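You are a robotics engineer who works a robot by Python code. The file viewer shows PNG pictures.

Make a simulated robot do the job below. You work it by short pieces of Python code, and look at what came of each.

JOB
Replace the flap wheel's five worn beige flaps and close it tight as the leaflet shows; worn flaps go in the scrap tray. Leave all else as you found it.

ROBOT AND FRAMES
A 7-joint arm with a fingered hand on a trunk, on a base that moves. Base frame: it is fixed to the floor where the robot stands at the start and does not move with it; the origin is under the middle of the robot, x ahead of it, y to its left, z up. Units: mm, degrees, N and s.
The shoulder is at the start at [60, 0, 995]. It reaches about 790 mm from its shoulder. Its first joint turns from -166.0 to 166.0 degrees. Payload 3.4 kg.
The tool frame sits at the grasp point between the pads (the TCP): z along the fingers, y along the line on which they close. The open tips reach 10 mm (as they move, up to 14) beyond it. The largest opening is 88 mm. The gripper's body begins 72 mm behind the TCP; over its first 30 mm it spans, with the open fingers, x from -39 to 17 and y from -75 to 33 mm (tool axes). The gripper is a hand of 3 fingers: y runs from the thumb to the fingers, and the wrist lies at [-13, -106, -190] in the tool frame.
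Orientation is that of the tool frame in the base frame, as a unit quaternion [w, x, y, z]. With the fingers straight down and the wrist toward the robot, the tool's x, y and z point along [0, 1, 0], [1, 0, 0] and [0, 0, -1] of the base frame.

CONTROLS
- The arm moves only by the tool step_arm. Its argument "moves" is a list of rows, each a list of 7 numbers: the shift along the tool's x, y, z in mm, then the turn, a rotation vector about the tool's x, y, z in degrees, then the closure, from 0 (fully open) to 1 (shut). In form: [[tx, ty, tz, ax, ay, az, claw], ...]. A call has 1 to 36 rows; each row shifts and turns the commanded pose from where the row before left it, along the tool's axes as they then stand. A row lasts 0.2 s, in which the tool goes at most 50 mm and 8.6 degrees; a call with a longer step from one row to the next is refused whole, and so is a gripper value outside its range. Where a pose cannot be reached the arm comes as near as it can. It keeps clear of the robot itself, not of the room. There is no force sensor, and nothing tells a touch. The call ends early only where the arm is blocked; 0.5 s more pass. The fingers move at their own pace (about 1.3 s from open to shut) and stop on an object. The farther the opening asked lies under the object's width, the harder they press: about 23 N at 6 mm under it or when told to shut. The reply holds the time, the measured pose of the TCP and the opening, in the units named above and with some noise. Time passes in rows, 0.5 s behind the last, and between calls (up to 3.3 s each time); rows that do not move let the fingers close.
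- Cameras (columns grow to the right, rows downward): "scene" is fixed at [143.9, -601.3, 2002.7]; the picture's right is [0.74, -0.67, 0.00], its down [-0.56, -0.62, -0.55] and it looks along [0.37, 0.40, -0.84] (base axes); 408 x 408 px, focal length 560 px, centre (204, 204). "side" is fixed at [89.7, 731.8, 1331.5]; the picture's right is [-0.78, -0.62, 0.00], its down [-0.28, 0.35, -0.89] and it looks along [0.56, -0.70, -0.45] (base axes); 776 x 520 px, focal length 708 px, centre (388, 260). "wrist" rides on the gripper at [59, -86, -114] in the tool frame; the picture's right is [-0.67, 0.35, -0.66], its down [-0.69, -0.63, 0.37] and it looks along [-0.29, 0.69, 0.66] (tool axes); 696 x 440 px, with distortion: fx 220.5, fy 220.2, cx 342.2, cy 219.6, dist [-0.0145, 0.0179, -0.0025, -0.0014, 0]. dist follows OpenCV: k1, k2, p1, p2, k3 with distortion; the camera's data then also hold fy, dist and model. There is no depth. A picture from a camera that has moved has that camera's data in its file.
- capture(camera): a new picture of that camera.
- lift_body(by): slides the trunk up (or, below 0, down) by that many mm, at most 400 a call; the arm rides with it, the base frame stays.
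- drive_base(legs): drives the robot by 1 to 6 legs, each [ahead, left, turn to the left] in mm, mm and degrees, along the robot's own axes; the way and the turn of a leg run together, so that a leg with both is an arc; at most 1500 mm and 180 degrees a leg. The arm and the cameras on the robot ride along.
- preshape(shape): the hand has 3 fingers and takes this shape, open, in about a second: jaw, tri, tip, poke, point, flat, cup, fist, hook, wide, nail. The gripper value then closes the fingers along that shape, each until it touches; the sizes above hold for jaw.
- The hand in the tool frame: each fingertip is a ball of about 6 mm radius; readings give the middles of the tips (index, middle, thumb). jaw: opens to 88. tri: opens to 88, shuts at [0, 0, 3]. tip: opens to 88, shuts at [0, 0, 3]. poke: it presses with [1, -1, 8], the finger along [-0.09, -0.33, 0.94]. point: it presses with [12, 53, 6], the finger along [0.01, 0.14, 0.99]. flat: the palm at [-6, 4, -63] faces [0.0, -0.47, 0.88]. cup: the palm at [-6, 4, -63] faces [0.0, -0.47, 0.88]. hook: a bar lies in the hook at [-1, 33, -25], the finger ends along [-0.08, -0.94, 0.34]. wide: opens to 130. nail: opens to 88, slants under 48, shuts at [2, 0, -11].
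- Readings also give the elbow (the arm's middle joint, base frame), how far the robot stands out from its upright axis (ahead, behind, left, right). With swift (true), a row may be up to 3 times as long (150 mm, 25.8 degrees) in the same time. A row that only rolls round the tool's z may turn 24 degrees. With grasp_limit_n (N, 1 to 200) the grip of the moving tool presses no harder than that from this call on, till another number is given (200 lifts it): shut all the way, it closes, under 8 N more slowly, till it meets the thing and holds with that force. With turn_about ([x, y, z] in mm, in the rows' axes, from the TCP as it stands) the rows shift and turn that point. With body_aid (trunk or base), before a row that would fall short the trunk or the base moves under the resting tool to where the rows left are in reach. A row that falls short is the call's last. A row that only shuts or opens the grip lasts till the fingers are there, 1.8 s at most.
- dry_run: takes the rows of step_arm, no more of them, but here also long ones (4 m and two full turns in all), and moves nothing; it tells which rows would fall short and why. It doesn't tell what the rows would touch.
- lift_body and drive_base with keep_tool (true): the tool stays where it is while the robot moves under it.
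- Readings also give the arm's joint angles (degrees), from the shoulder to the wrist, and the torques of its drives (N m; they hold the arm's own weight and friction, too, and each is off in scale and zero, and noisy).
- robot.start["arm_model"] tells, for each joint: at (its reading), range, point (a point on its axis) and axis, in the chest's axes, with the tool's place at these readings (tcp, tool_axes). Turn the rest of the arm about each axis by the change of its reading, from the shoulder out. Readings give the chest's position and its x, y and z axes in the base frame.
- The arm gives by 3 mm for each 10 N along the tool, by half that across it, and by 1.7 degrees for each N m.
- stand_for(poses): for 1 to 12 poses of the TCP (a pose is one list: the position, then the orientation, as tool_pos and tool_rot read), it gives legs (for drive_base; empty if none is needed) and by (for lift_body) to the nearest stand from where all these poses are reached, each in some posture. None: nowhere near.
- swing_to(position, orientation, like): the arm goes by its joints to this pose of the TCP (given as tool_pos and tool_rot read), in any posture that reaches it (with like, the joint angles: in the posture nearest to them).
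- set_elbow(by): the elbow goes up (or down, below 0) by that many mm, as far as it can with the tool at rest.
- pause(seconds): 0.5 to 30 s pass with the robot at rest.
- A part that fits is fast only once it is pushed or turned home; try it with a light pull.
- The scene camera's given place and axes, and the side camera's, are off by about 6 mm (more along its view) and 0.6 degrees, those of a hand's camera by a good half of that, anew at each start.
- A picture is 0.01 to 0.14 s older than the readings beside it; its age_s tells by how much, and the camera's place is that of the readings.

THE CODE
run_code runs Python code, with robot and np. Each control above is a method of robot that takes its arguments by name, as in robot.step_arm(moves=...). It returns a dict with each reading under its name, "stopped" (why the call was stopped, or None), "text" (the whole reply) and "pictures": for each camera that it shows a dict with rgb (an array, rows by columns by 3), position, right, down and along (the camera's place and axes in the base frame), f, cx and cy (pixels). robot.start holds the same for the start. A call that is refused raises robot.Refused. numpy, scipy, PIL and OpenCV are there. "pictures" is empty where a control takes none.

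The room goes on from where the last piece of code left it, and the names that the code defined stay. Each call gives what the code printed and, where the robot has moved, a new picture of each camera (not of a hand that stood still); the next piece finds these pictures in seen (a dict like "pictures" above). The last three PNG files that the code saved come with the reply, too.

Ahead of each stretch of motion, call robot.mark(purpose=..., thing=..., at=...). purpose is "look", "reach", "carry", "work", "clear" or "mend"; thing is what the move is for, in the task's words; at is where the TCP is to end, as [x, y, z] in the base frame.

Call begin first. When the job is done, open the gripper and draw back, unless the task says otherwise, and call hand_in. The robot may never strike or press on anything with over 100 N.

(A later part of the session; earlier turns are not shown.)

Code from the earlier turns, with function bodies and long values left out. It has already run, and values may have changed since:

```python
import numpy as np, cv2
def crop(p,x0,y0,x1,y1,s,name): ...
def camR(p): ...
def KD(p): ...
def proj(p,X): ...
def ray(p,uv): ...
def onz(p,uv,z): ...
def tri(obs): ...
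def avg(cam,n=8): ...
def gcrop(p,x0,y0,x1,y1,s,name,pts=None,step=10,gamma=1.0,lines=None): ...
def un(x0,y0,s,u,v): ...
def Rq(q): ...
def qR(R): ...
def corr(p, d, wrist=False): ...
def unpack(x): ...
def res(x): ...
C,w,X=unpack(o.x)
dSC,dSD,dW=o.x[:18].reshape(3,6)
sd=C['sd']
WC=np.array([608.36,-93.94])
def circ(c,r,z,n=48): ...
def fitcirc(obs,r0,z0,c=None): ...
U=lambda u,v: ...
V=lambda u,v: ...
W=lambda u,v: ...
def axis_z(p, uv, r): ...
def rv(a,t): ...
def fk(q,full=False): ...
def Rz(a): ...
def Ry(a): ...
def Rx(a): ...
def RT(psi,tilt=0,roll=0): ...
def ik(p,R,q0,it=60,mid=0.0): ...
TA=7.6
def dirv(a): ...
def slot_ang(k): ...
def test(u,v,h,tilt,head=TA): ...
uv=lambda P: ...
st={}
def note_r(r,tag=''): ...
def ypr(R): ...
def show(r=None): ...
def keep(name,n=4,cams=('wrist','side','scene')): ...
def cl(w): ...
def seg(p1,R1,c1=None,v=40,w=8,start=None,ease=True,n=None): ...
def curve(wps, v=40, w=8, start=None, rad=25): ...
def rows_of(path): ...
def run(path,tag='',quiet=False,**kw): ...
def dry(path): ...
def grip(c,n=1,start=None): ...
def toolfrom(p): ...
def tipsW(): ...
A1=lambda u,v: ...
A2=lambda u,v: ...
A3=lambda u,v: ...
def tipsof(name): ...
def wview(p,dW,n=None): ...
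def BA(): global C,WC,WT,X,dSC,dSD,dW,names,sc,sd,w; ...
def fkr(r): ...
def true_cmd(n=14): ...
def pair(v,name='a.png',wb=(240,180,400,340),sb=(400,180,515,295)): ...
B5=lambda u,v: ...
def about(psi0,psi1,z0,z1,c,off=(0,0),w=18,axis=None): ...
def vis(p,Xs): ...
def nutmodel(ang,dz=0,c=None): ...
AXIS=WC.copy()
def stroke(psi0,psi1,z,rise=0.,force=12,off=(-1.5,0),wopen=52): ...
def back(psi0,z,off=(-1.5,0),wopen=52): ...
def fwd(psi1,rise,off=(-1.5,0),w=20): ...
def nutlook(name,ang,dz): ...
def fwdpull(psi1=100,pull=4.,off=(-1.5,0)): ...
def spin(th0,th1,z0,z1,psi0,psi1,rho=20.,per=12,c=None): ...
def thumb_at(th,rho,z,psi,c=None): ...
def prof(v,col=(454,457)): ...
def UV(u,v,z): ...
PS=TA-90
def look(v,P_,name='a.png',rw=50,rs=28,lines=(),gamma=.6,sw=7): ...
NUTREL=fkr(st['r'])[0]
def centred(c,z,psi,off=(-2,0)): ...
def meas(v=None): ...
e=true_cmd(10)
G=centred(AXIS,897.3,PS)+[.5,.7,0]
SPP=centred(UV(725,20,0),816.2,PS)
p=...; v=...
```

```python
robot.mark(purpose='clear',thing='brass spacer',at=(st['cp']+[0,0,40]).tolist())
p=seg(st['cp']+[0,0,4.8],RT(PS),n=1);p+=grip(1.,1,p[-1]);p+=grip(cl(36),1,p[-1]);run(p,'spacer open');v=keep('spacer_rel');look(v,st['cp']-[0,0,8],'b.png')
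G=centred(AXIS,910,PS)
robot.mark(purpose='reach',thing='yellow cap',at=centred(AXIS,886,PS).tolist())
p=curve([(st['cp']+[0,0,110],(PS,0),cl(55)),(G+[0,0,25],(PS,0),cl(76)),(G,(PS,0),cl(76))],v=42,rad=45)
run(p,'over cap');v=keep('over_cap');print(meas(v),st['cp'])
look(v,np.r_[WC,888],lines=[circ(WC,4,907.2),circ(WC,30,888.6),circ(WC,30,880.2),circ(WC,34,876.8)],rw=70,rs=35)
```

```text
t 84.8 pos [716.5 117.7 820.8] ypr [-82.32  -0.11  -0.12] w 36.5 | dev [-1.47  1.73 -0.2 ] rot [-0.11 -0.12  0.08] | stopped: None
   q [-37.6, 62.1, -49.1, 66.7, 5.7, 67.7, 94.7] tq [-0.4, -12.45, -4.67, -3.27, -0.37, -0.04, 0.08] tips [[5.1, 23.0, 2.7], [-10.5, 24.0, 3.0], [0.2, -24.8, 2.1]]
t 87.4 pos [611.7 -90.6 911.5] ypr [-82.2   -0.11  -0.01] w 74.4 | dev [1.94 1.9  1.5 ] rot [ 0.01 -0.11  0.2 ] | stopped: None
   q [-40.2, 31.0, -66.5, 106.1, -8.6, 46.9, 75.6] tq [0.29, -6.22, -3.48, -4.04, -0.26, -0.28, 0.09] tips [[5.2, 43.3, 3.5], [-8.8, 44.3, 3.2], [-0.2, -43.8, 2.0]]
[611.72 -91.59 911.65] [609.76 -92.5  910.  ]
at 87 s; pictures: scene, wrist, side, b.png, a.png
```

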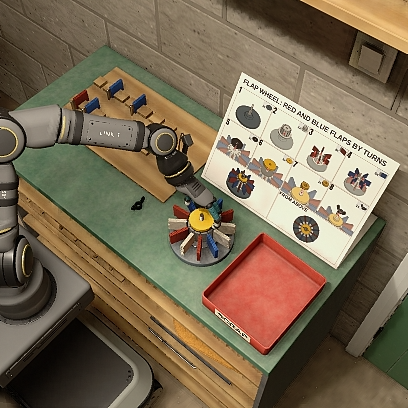

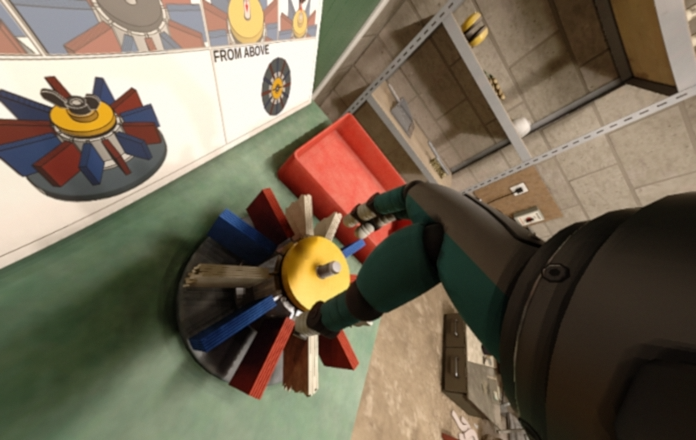

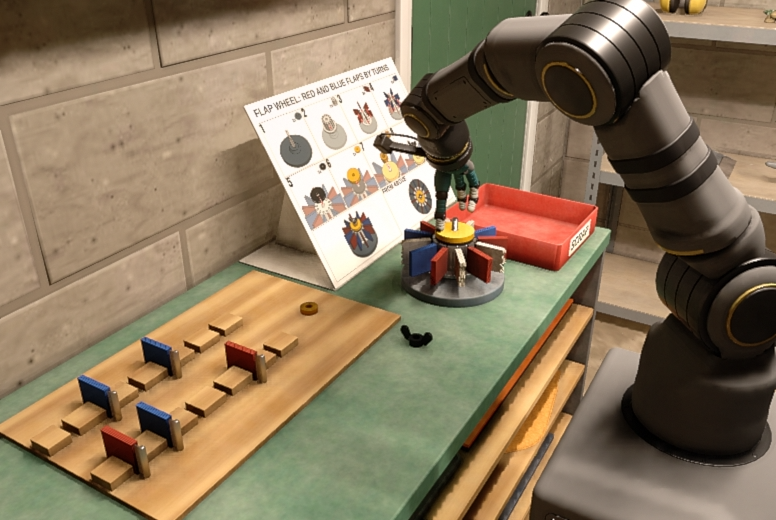

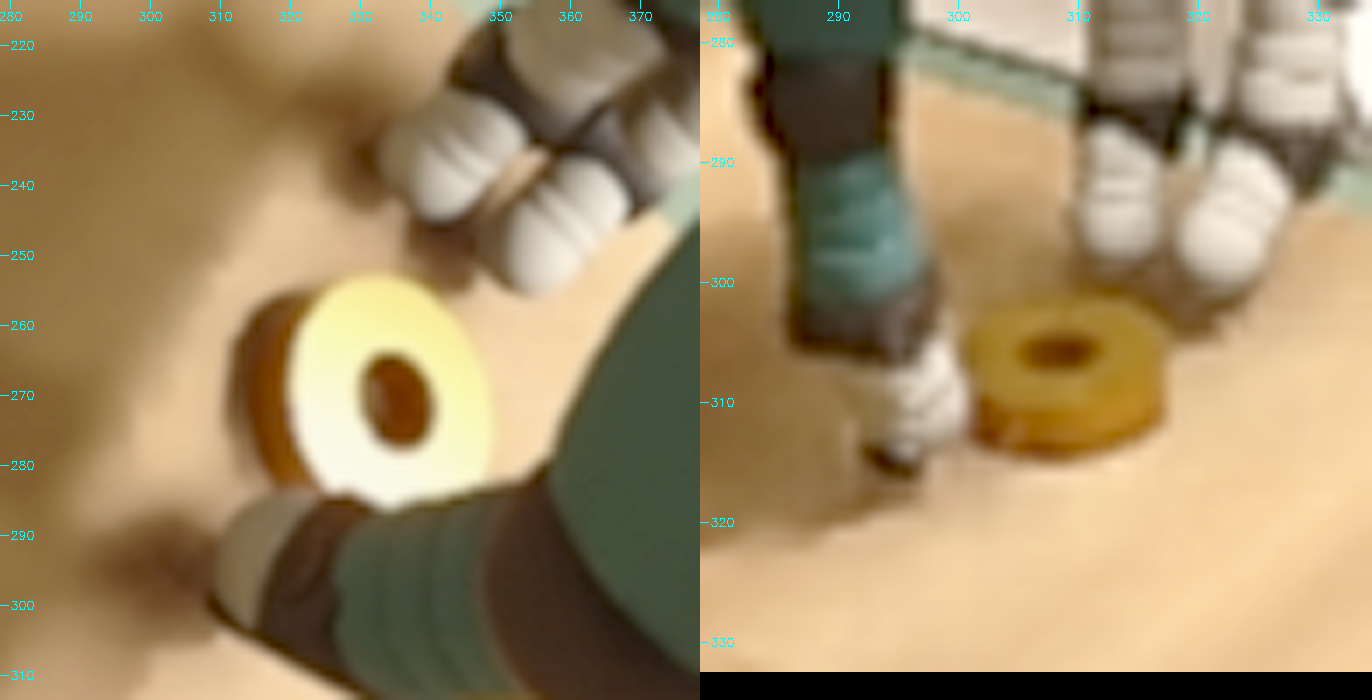

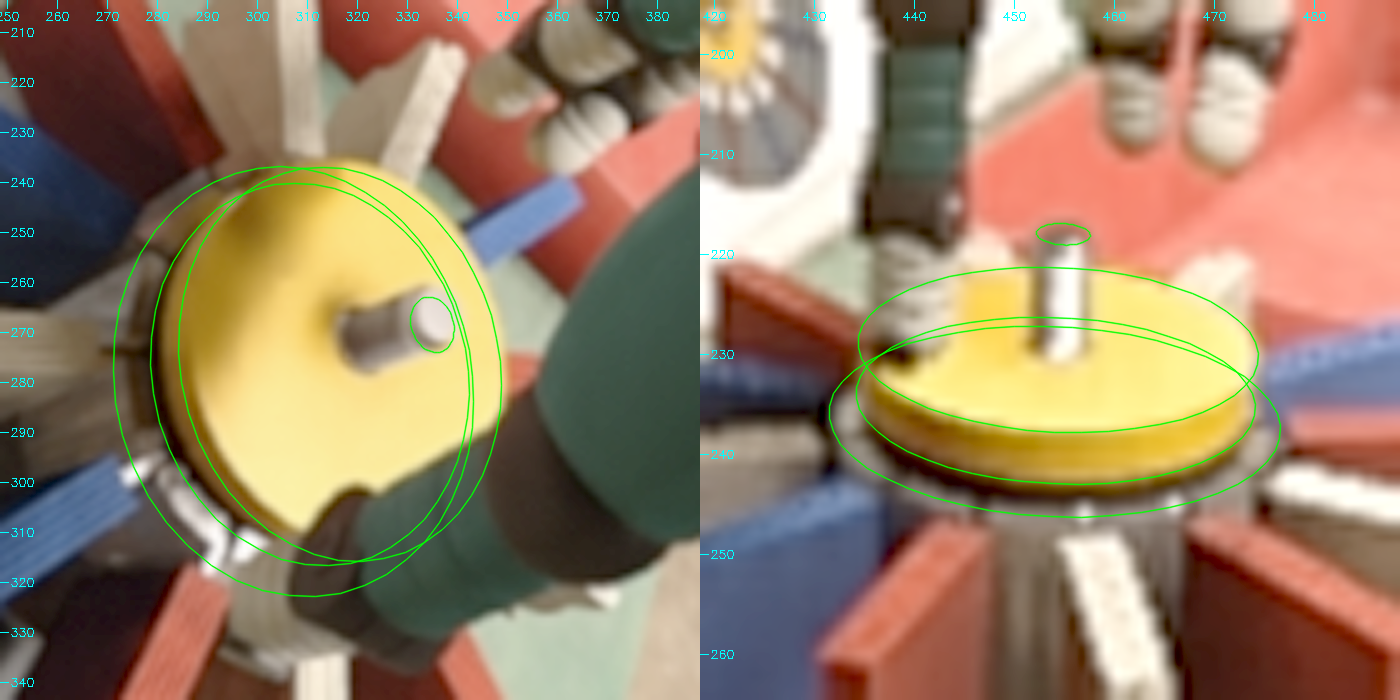

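```python
G=centred(AXIS,886.3,PS)+[-.5,0,0]
p=seg(G,RT(PS),cl(72),v=10);p+=grip(1.,1,p[-1]);run(p,'grip cap',grasp_limit_n=14)
v=keep('cap_gripped');print(meas(v),st['cp'])
look(v,np.r_[WC,888],lines=[circ(WC,4,907.2),circ(WC,30,888.6)],rw=70,rs=35)
```

```text
t 89.9 pos [609.9 -91.6 887.3] ypr [-82.2   -0.11  -0.12] w 49.4 | dev [0.64 0.9  1.  ] rot [-0.11 -0.12  0.2 ] | stopped: None
   q [-38.8, 33.6, -64.4, 108.2, -7.3, 43.1, 76.8] tq [-0.23, -7.07, -3.65, -3.9, -0.25, -0.04, 0.03] tips [[5.4, 31.0, 3.0], [-10.2, 30.8, 3.7], [0.5, -31.3, 2.7]]
[610.21 -91.45 886.  ] [609.26 -92.5  886.3 ]
at 90 s; pictures: scene, wrist, side, a.png
```

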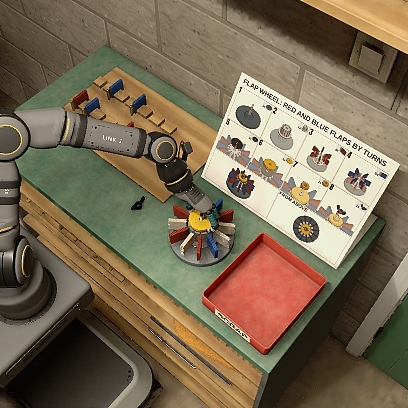

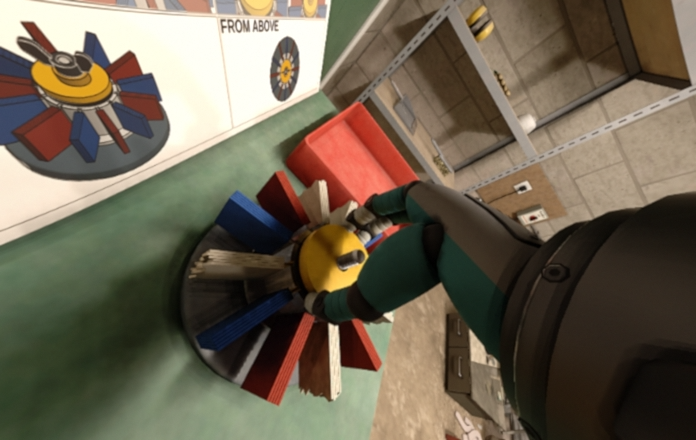

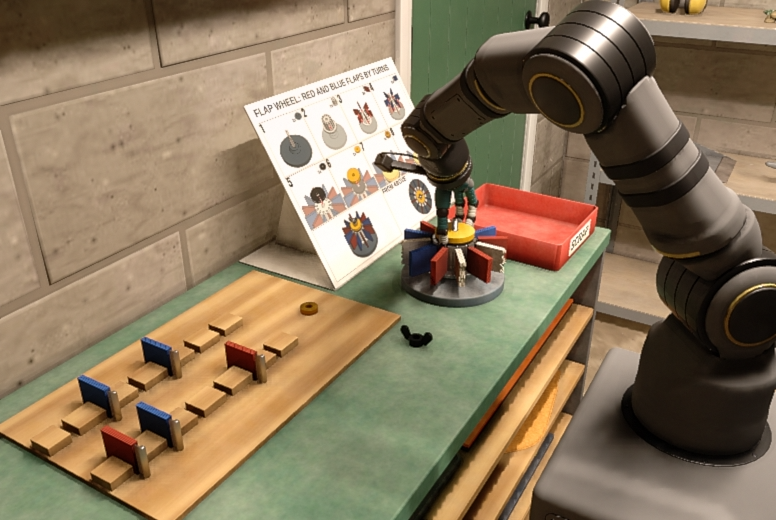

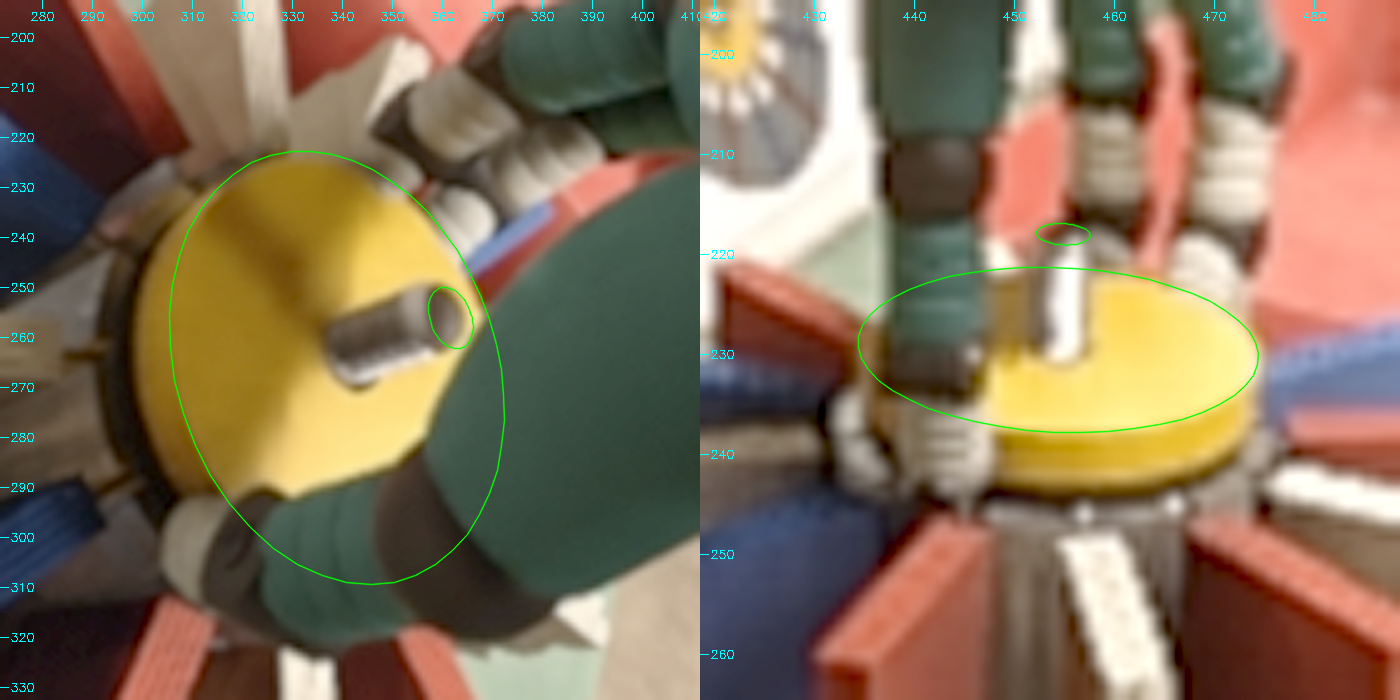

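```python
def ball(c,cam,r=6):
    d=c-cam['position'];d/=np.linalg.norm(d);a=np.cross(d,[0,0,1.]);a/=np.linalg.norm(a);b=np.cross(d,a);t=np.linspace(0,2*np.pi,30)
    return c+r*(np.outer(np.cos(t),a)+np.outer(np.sin(t),b))
def tipsnow(v): 
    p_,R_=toolfrom(v['wrist']);return [p_+R_@np.array(t) for t in v['r']['fingertips']]
wv=wview(v['wrist'],dW);q=corr(v['side'],dSD)
gcrop(wv,280,200,400,330,9,'a.png',gamma=.55,lines=[proj(wv,ball(t,wv)) for t in tipsnow(v)]+[proj(wv,circ(WC,29,z)) for z in (888.6,880.2)])
gcrop(q,425,205,485,255,18,'b.png',gamma=.6,lines=[proj(q,ball(t,q)) for t in tipsnow(v)])
print(tipsnow(v),[np.linalg.norm(t[:2]-WC) for t in tipsnow(v)])
```

```text
[array([ 620.2 , -121.44,  882.81]), array([ 604.72, -123.4 ,  882.07]), array([606.75, -60.41, 883.05])] [np.float64(31.25280256026288), np.float64(30.786804057765085), np.float64(32.364619737687875)]
at 90 s; pictures: a.png, b.png
```

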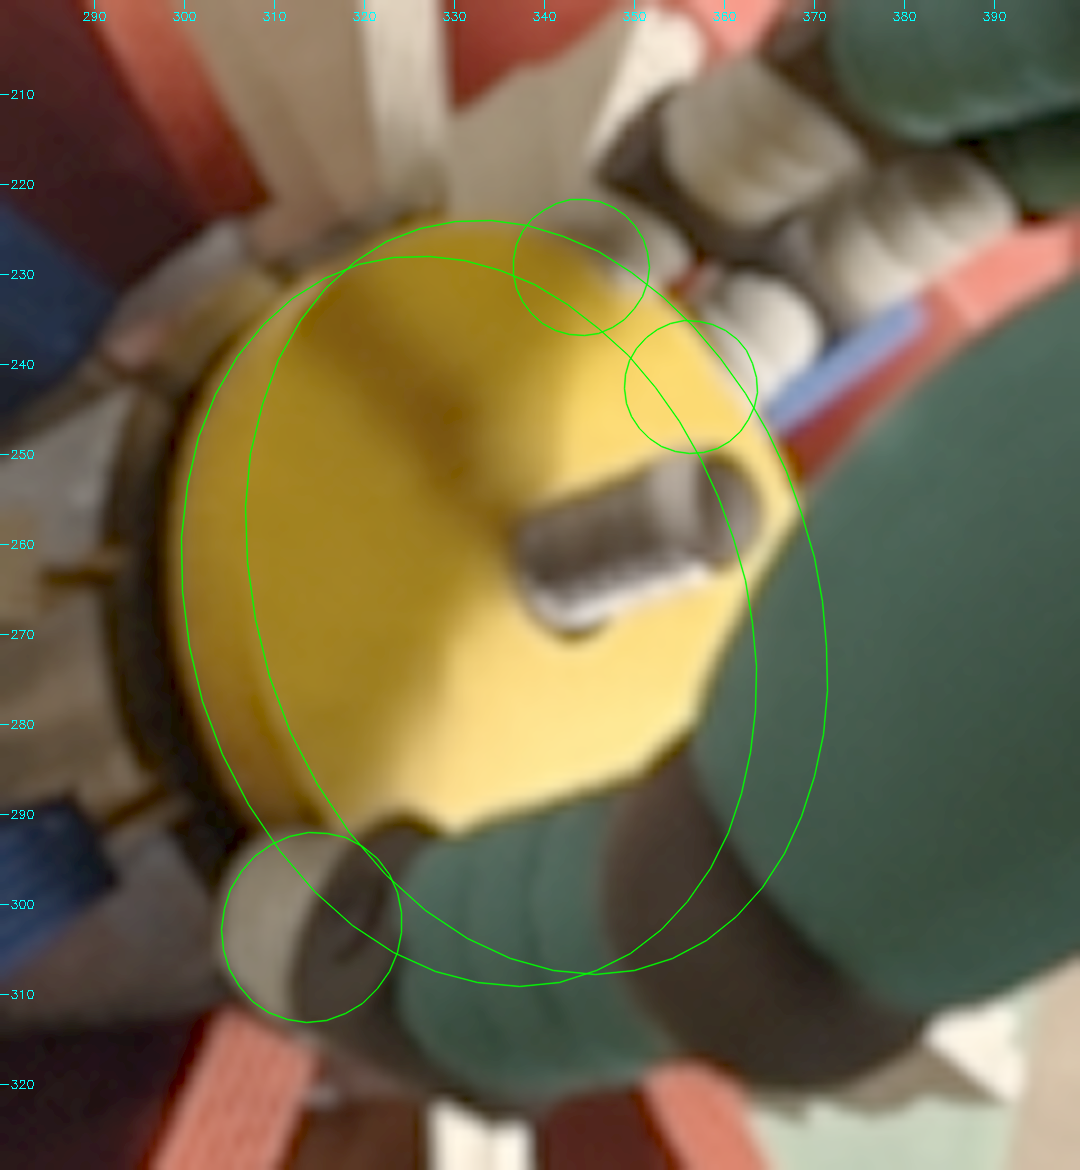

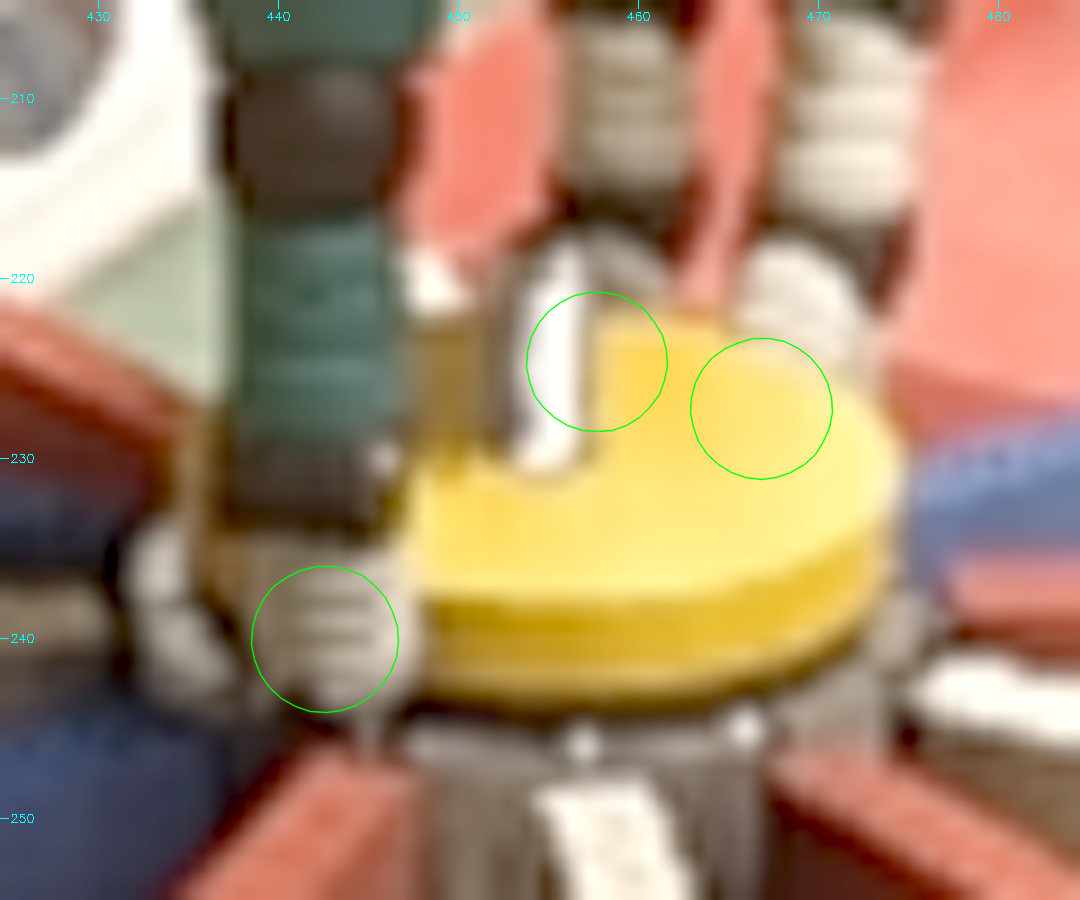

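```python
robot.mark(purpose='carry',thing='yellow cap',at=centred(UV(645,25,0),812,PS).tolist())
run(seg(st['cp']+[.4,.5,14],RT(PS),v=6),'cap up');v=keep('cap_up');print(meas(v),st['cp'])
look(v,np.r_[WC,890],rw=70,rs=30,gamma=.5)
```

```text
t 91.2 pos [610.8 -90.  901.1] ypr [-82.2   -0.22  -0.13] w 47.9 | dev [1.14 2.   0.8 ] rot [-0.1  -0.24  0.2 ] | stopped: None
   q [-39.8, 32.1, -65.7, 107.3, -8.1, 45.1, 76.3] tq [-0.64, -7.46, -3.91, -4.13, -0.29, 0.06, 0.07] tips [[5.2, 30.9, 4.1], [-8.4, 31.1, 2.6], [1.4, -30.9, 1.7]]
[610.64 -91.06 899.67] [609.66 -92.   900.3 ]
at 91 s; pictures: scene, wrist, side, a.png
```

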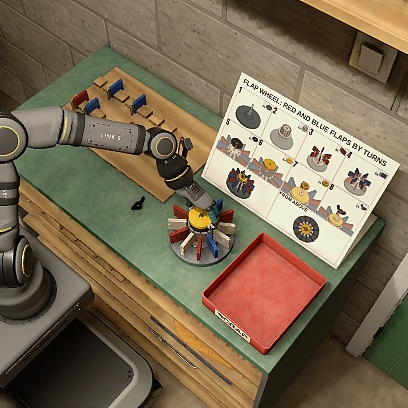

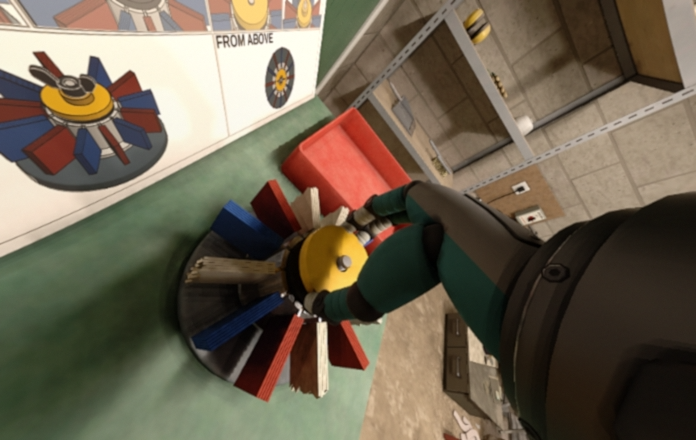

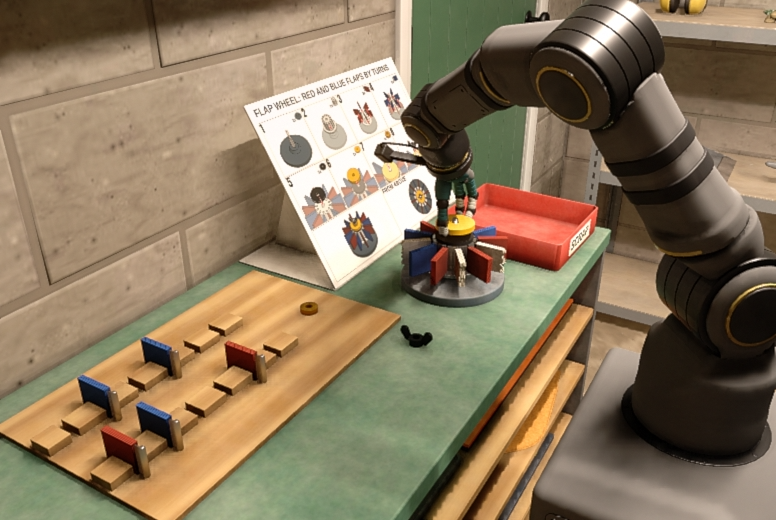

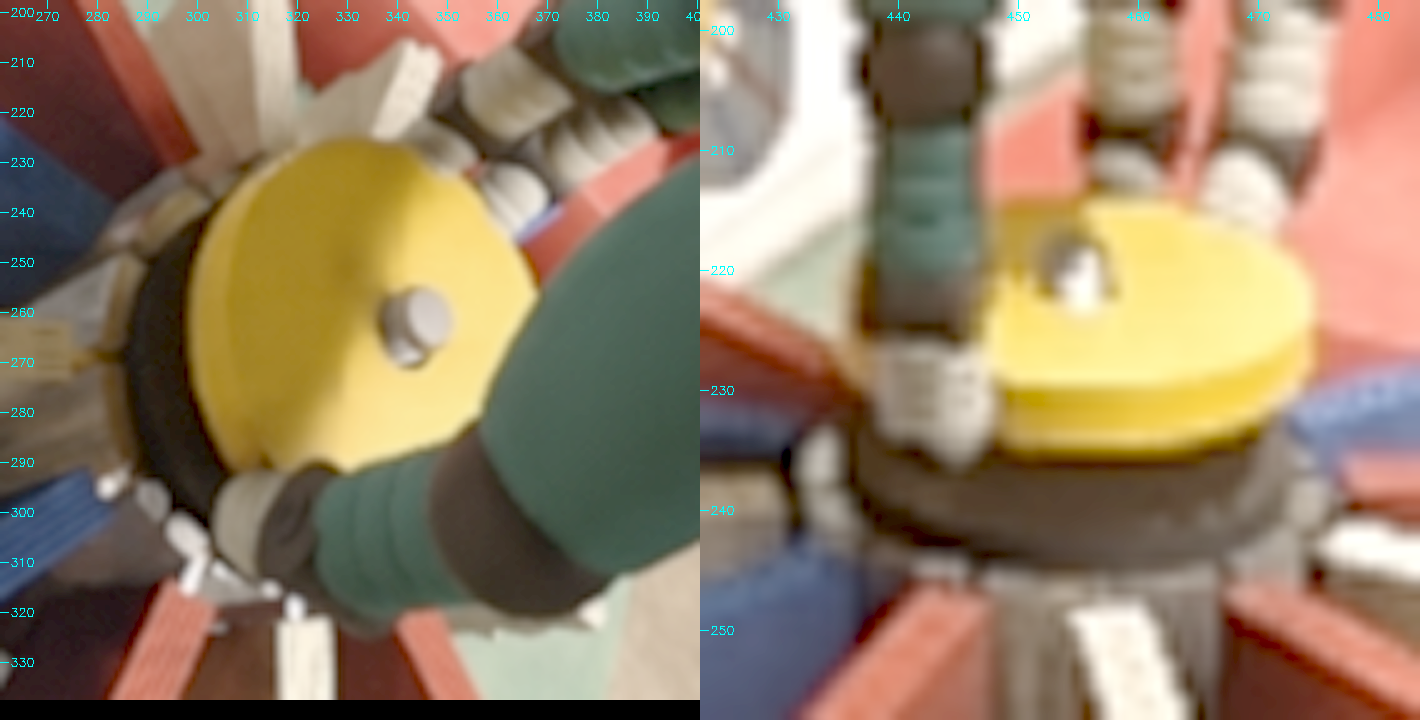

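```python
zb=(X['blk1'][2]+X['blk2'][2])/2;print(zb,X['bFR'])
for n,cs in [('blk1',[(1312,208),(1390,240),(1302,305),(1217,272)]),('blk2',[(1042,116),(1113,142),(1022,202),(943,173)])]:
    Q=np.array([uv(onz(sd,un(20,290,5,*c),zb)) for c in cs]);print(n,Q,Q.mean(0))
for n in X: 
    if n[0] in 'po': print(n,uv(X[n]))
```

```text
815.49241072764 [602.36  46.39 806.  ]
blk1 [[711.53  96.13 815.49]
 [684.2   97.91 815.49]
 [685.19 133.66 815.49]
 [713.6  133.01 815.49]] [698.63 115.18 815.49]
blk2 [[805.76  97.25 815.49]
 [779.55  97.67 815.49]
 [780.09 133.59 815.49]
 [808.5  133.59 815.49]] [793.48 115.52 815.49]
pR1 [669.21 370.37 844.51]
pB1 [669.9  324.26 844.31]
pR2 [670.16 186.18 844.53]
pB2 [764.75 324.13 844.09]
pB3 [764.45 232.23 844.3 ]
oR1 [724.37 370.42 845.44]
oB1 [724.66 324.07 845.48]
oR2 [723.72 185.85 845.42]
oB2 [818.97 324.44 845.47]
oB3 [818.77 232.68 845.39]
at 91 s; pictures: none, as the robot has not moved
```

```python
PB=TA-38
BL1=UV(698,113.5,815.6);BL2=UV(793,113.5,815.6)
CAPP=centred(BL1,821.8,PB)
robot.mark(purpose='carry',thing='yellow cap',at=CAPP.tolist())
p=seg(st['cp']+[0,0,20],RT(PS),v=8,ease=False)
p+=curve([(p[-1][0]+[0,0,16],(PS,0),1.),(CAPP*[1,1,0]+[0,0,925],(PB,0),1.),(CAPP+[0,0,20],(PB,0),1.)],v=42,rad=40,start=p[-1])
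p+=seg(CAPP+[0,0,1],RT(PB),start=p[-1],v=8);dry(p)
run(p,'cap down');v=keep('cap_down');print(meas(v),st['cp']);look(v,st['cp']-[0,0,3],rw=70,rs=35)
```

```text
every row is in reach
fingertips at the last pose, as now bent (base frame): [[707.0, 196.0, 819.0], [699.0, 184.0, 820.0], [651.0, 224.0, 821.0]]
t 95.2 pos [678.6 206.8 825.6] ypr [-30.16  -0.04  -0.16] w 47.8 | dev [0.73 0.26 2.8 ] rot [-0.04 -0.16  0.24] | stopped: None
   q [-54.4, 41.6, -44.7, 99.0, -7.9, 28.9, 67.1] tq [-0.85, -8.2, -2.87, -3.01, -0.04, -0.15, 0.1] tips [[3.9, 29.6, 4.2], [-8.4, 31.1, 2.6], [-1.2, -31.2, 1.9]]
[678.12 206.95 824.51] [677.87 206.54 822.8 ]
at 95 s; pictures: scene, wrist, side, a.png
```

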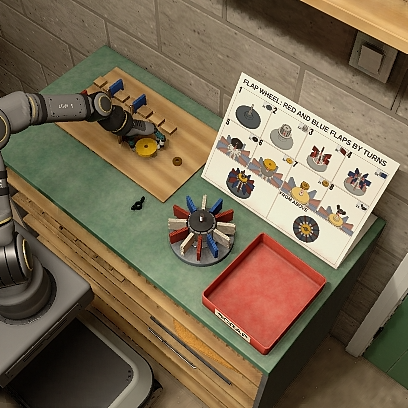

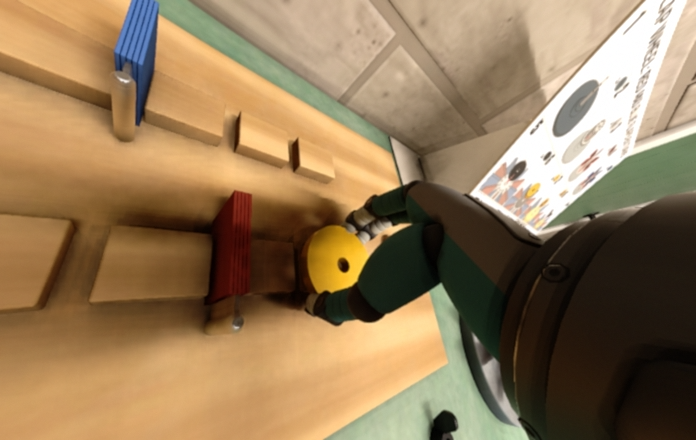

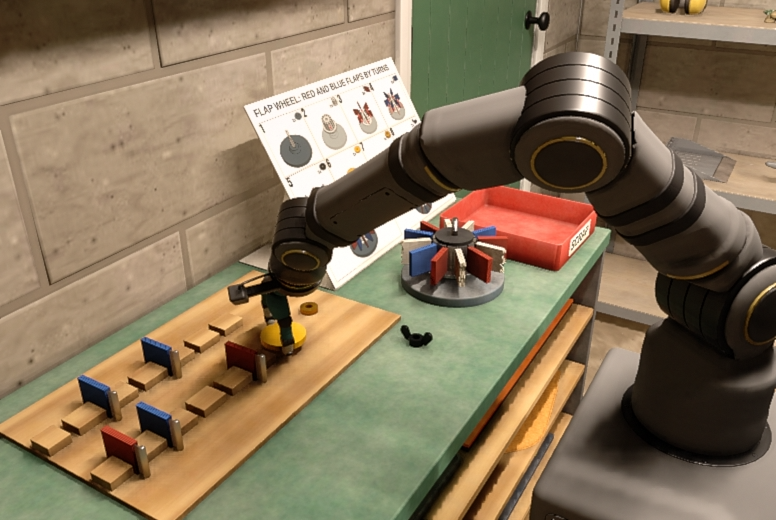

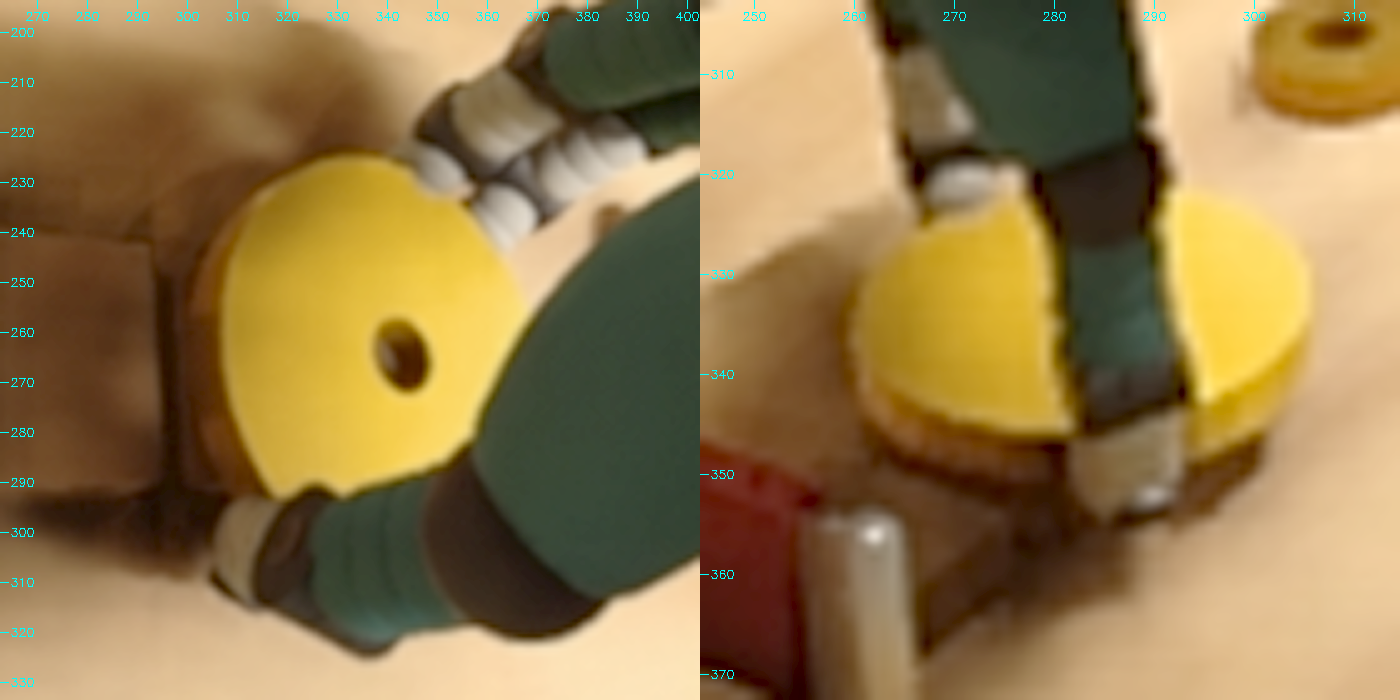

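```python
run(seg(st['cp']-[0,0,2.4],st['cR'],n=2),'cap set');v=keep('cap_set');CAPREL=meas(v);print(CAPREL)
robot.mark(purpose='clear',thing='yellow cap',at=(st['cp']+[0,0,40]).tolist())
run(grip(cl(72)),'cap open',quiet=True);v=keep('cap_rel');look(v,st['cp']-[0,0,3],'b.png',rw=70,rs=35)
G=centred(AXIS,905,PB)
robot.mark(purpose='reach',thing='black washer',at=centred(AXIS,885,PB).tolist())
p=curve([(st['cp']+[0,0,110],(PB,0),cl(72)),(G+[0,0,30],(PB,0),cl(72)),(G,(PB,0),cl(72))],v=42,rad=45)
run(p,'over washer');v=keep('over_washer');print(meas(v),st['cp'])
look(v,np.r_[WC,880],lines=[circ(WC,4,907.2),circ(WC,29,880.2),circ(WC,34,876.8)],rw=70,rs=35,gamma=.5)
```

```text
t 95.8 pos [677.3 206.8 824. ] ypr [-30.16  -0.08  -0.31] w 47.6 | dev [-0.57  0.26  3.6 ] rot [-0.08 -0.31  0.24] | stopped: None
   q [-54.3, 41.9, -44.7, 98.9, -7.9, 28.7, 67.2] tq [-0.09, -6.85, -1.63, -2.54, 0.1, -0.16, 0.01] tips [[3.9, 29.6, 4.2], [-8.4, 31.1, 2.6], [-0.1, -31.3, 2.1]]
[678.29 206.79 823.53]
t 100.2 pos [608.7 -91.6 907.5] ypr [-30.1   -0.04  -0.16] w 72.0 | dev [-0.09 -0.56  2.5 ] rot [-0.04 -0.16  0.3 ] | stopped: None
   q [-27.8, 8.7, -57.0, 121.0, 2.1, 17.7, 9.5] tq [-0.36, -4.22, -1.12, -4.37, -0.09, -0.57, 0.15] tips [[4.5, 42.3, 3.0], [-10.4, 40.4, 3.3], [0.1, -42.8, 1.6]]
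[610.06 -92.56 906.89] [608.79 -91.04 905.  ]
at 100 s; pictures: scene, wrist, side, b.png, a.png
```

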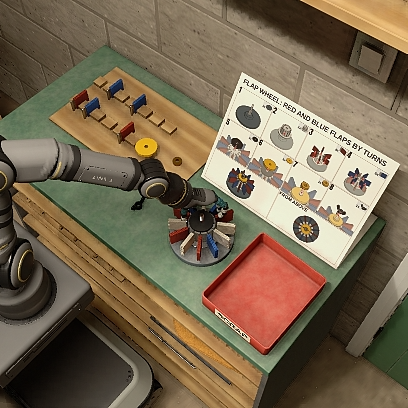

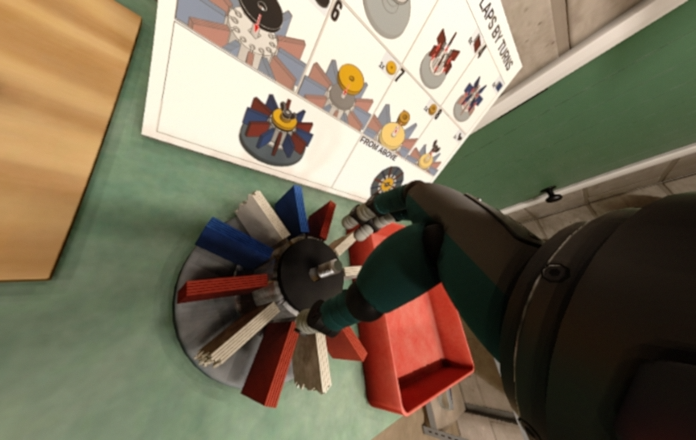

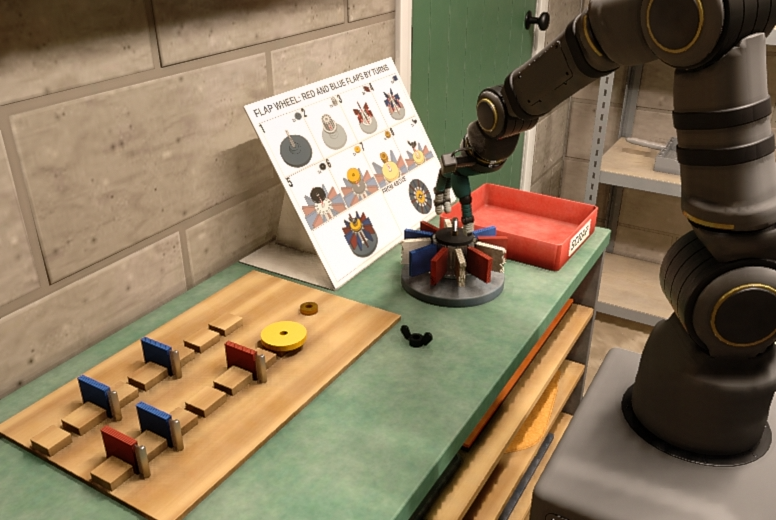

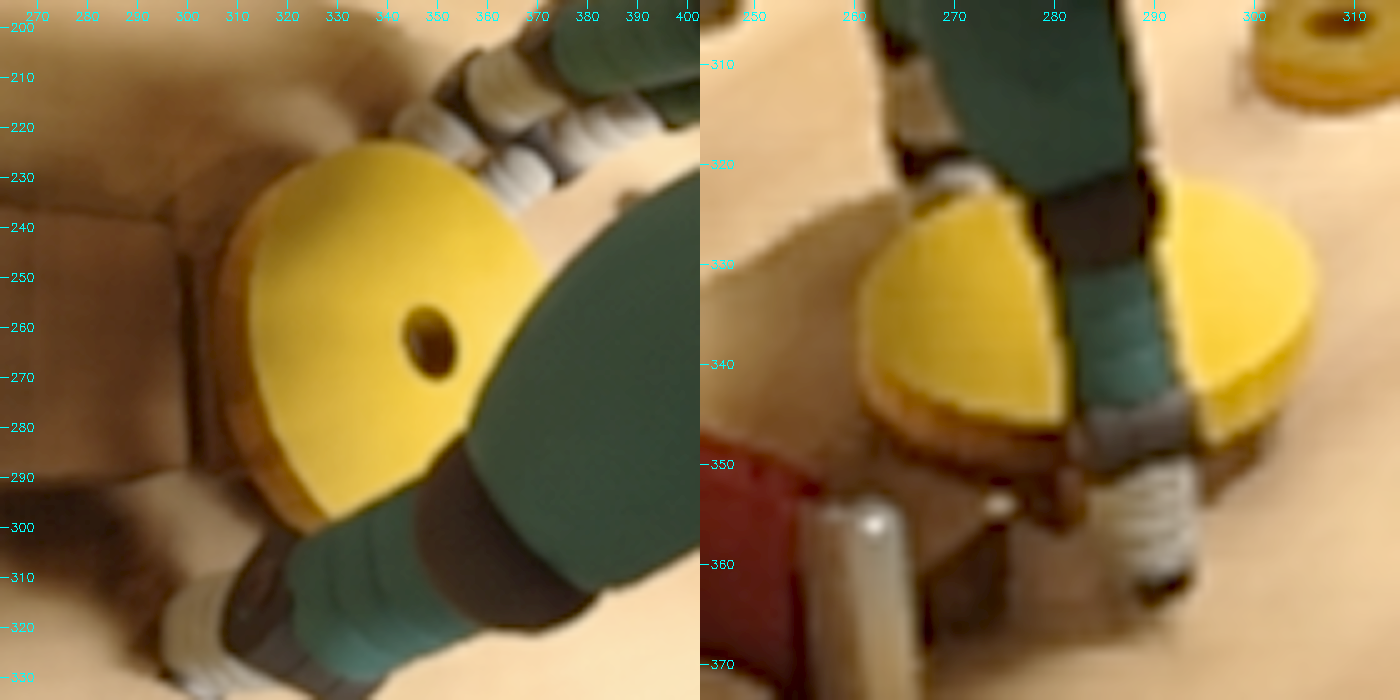

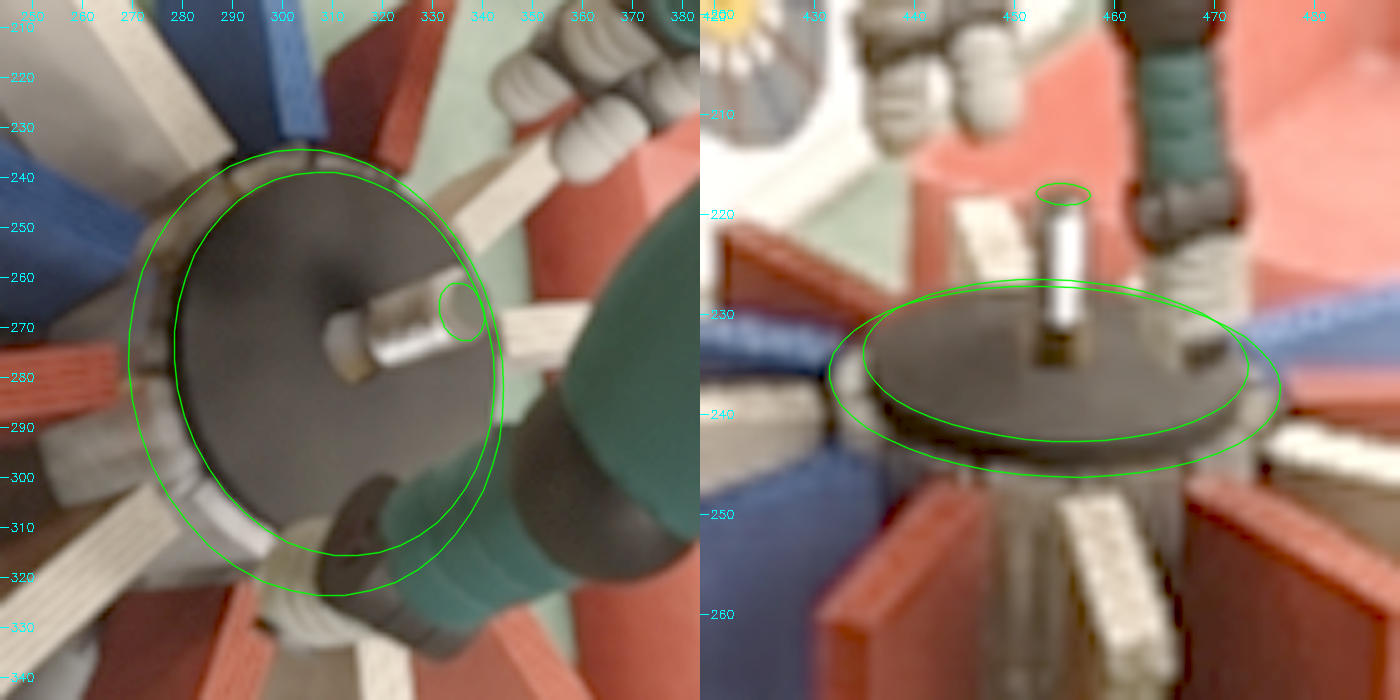

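```python
G=centred(AXIS,885.2,PB)+[-.6,.5,0]
run(seg(G,RT(PB),cl(63),v=7),'at washer');v=keep('at_washer');print(meas(v),st['cp'],centred(AXIS,885.2,PB))
wv=wview(v['wrist'],dW);q=corr(v['side'],dSD)
print([ (np.linalg.norm(t[:2]-WC).round(1),t[2].round(1)) for t in tipsnow(v)])
look(v,np.r_[WC,880],lines=[circ(WC,4,907.2),circ(WC,28.5,880.4),circ(WC,34,876.8)],rw=70,rs=35,gamma=.5)
```

```text
t 101.5 pos [608.3 -90.5 887.2] ypr [-30.25  -0.16   0.04] w 65.5 | dev [0.11 0.04 2.  ] rot [ 0.16 -0.04  0.15] | stopped: None
   q [-23.3, 11.0, -52.5, 122.9, 6.8, 14.0, 5.9] tq [-0.04, -4.97, -1.16, -4.17, -0.01, -0.58, 0.05] tips [[4.2, 36.9, 4.2], [-10.0, 37.5, 2.8], [0.2, -37.4, 3.5]]
[608.39 -90.81 886.85] [608.19 -90.54 885.2 ] [608.79 -91.04 885.2 ]
[(np.float64(37.0), np.float64(883.8)), (np.float64(37.9), np.float64(885.2)), (np.float64(37.9), np.float64(884.5))]
at 102 s; pictures: scene, wrist, side, a.png
```

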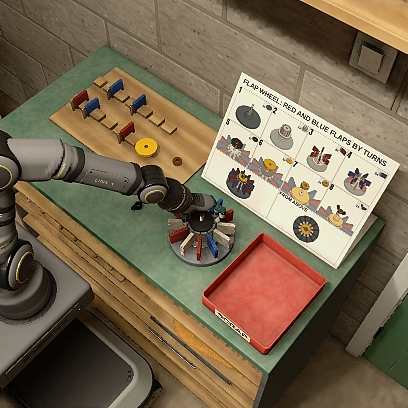

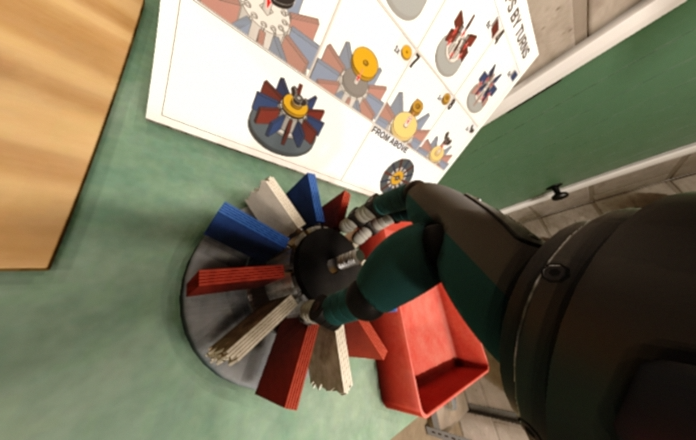

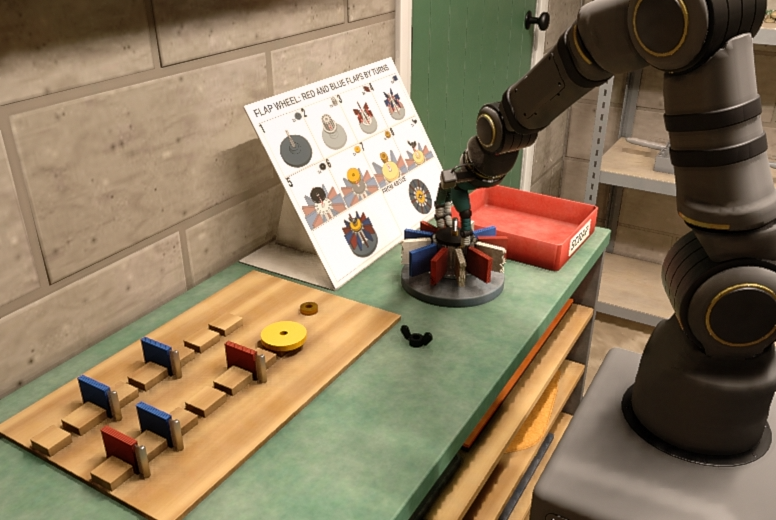

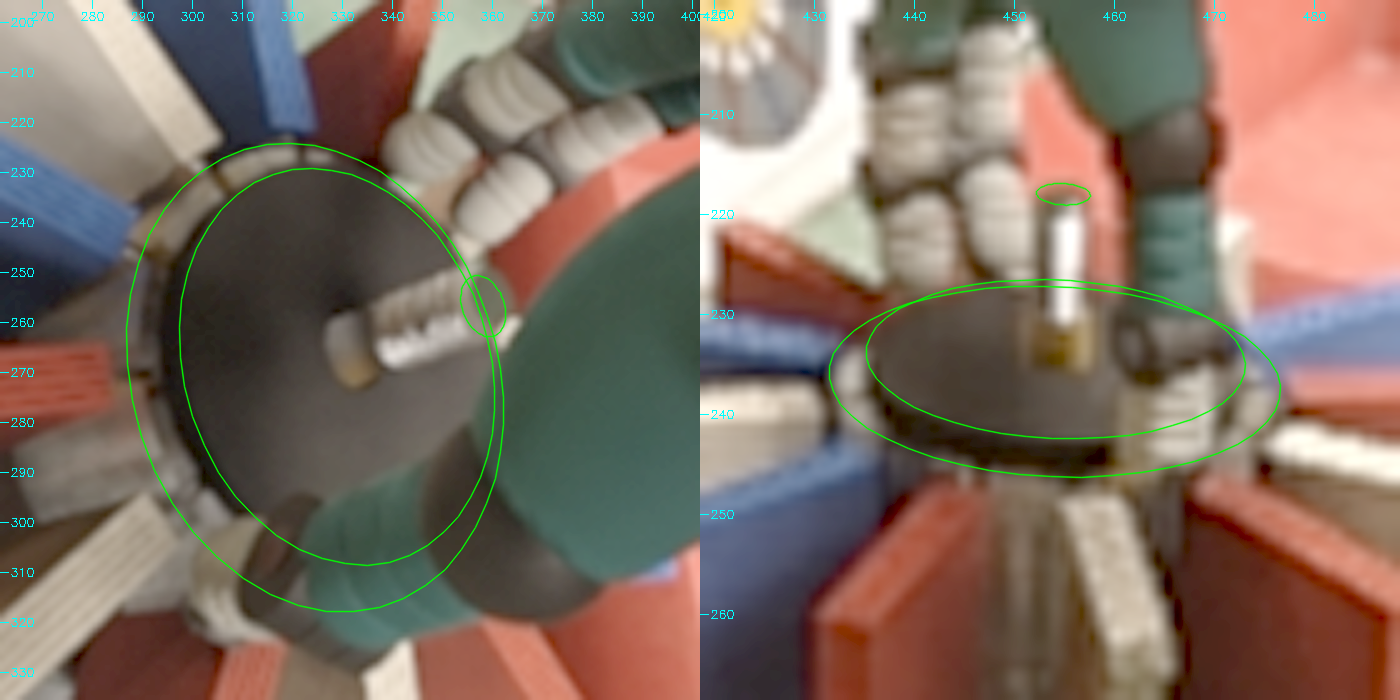

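```python
p=seg(st['cp']-[0,0,2.2],st['cR'],n=1);p+=grip(st['c'],1,p[-1]);p+=grip(1.,1,p[-1]);run(p,'grip washer',grasp_limit_n=6)
v=keep('washer_gripped');print(meas(v),st['cp']);look(v,np.r_[WC,880],'b.png',rw=70,rs=30,gamma=.5)
```

```text
t 103.7 pos [607.8 -90.6 884. ] ypr [-30.1   -0.1   -0.06] w 53.2 | dev [-0.39 -0.06  1.  ] rot [ 0.06 -0.1   0.3 ] | stopped: None
   q [-22.8, 11.2, -52.0, 123.1, 7.2, 13.5, 5.5] tq [-0.34, -5.23, -1.05, -3.42, -0.08, -0.03, 0.03] tips [[4.7, 31.6, 4.0], [-9.5, 32.8, 4.1], [-0.1, -32.3, 2.7]]
[608.26 -90.75 883.92] [608.19 -90.54 883.  ]
at 104 s; pictures: scene, wrist, side, b.png
```

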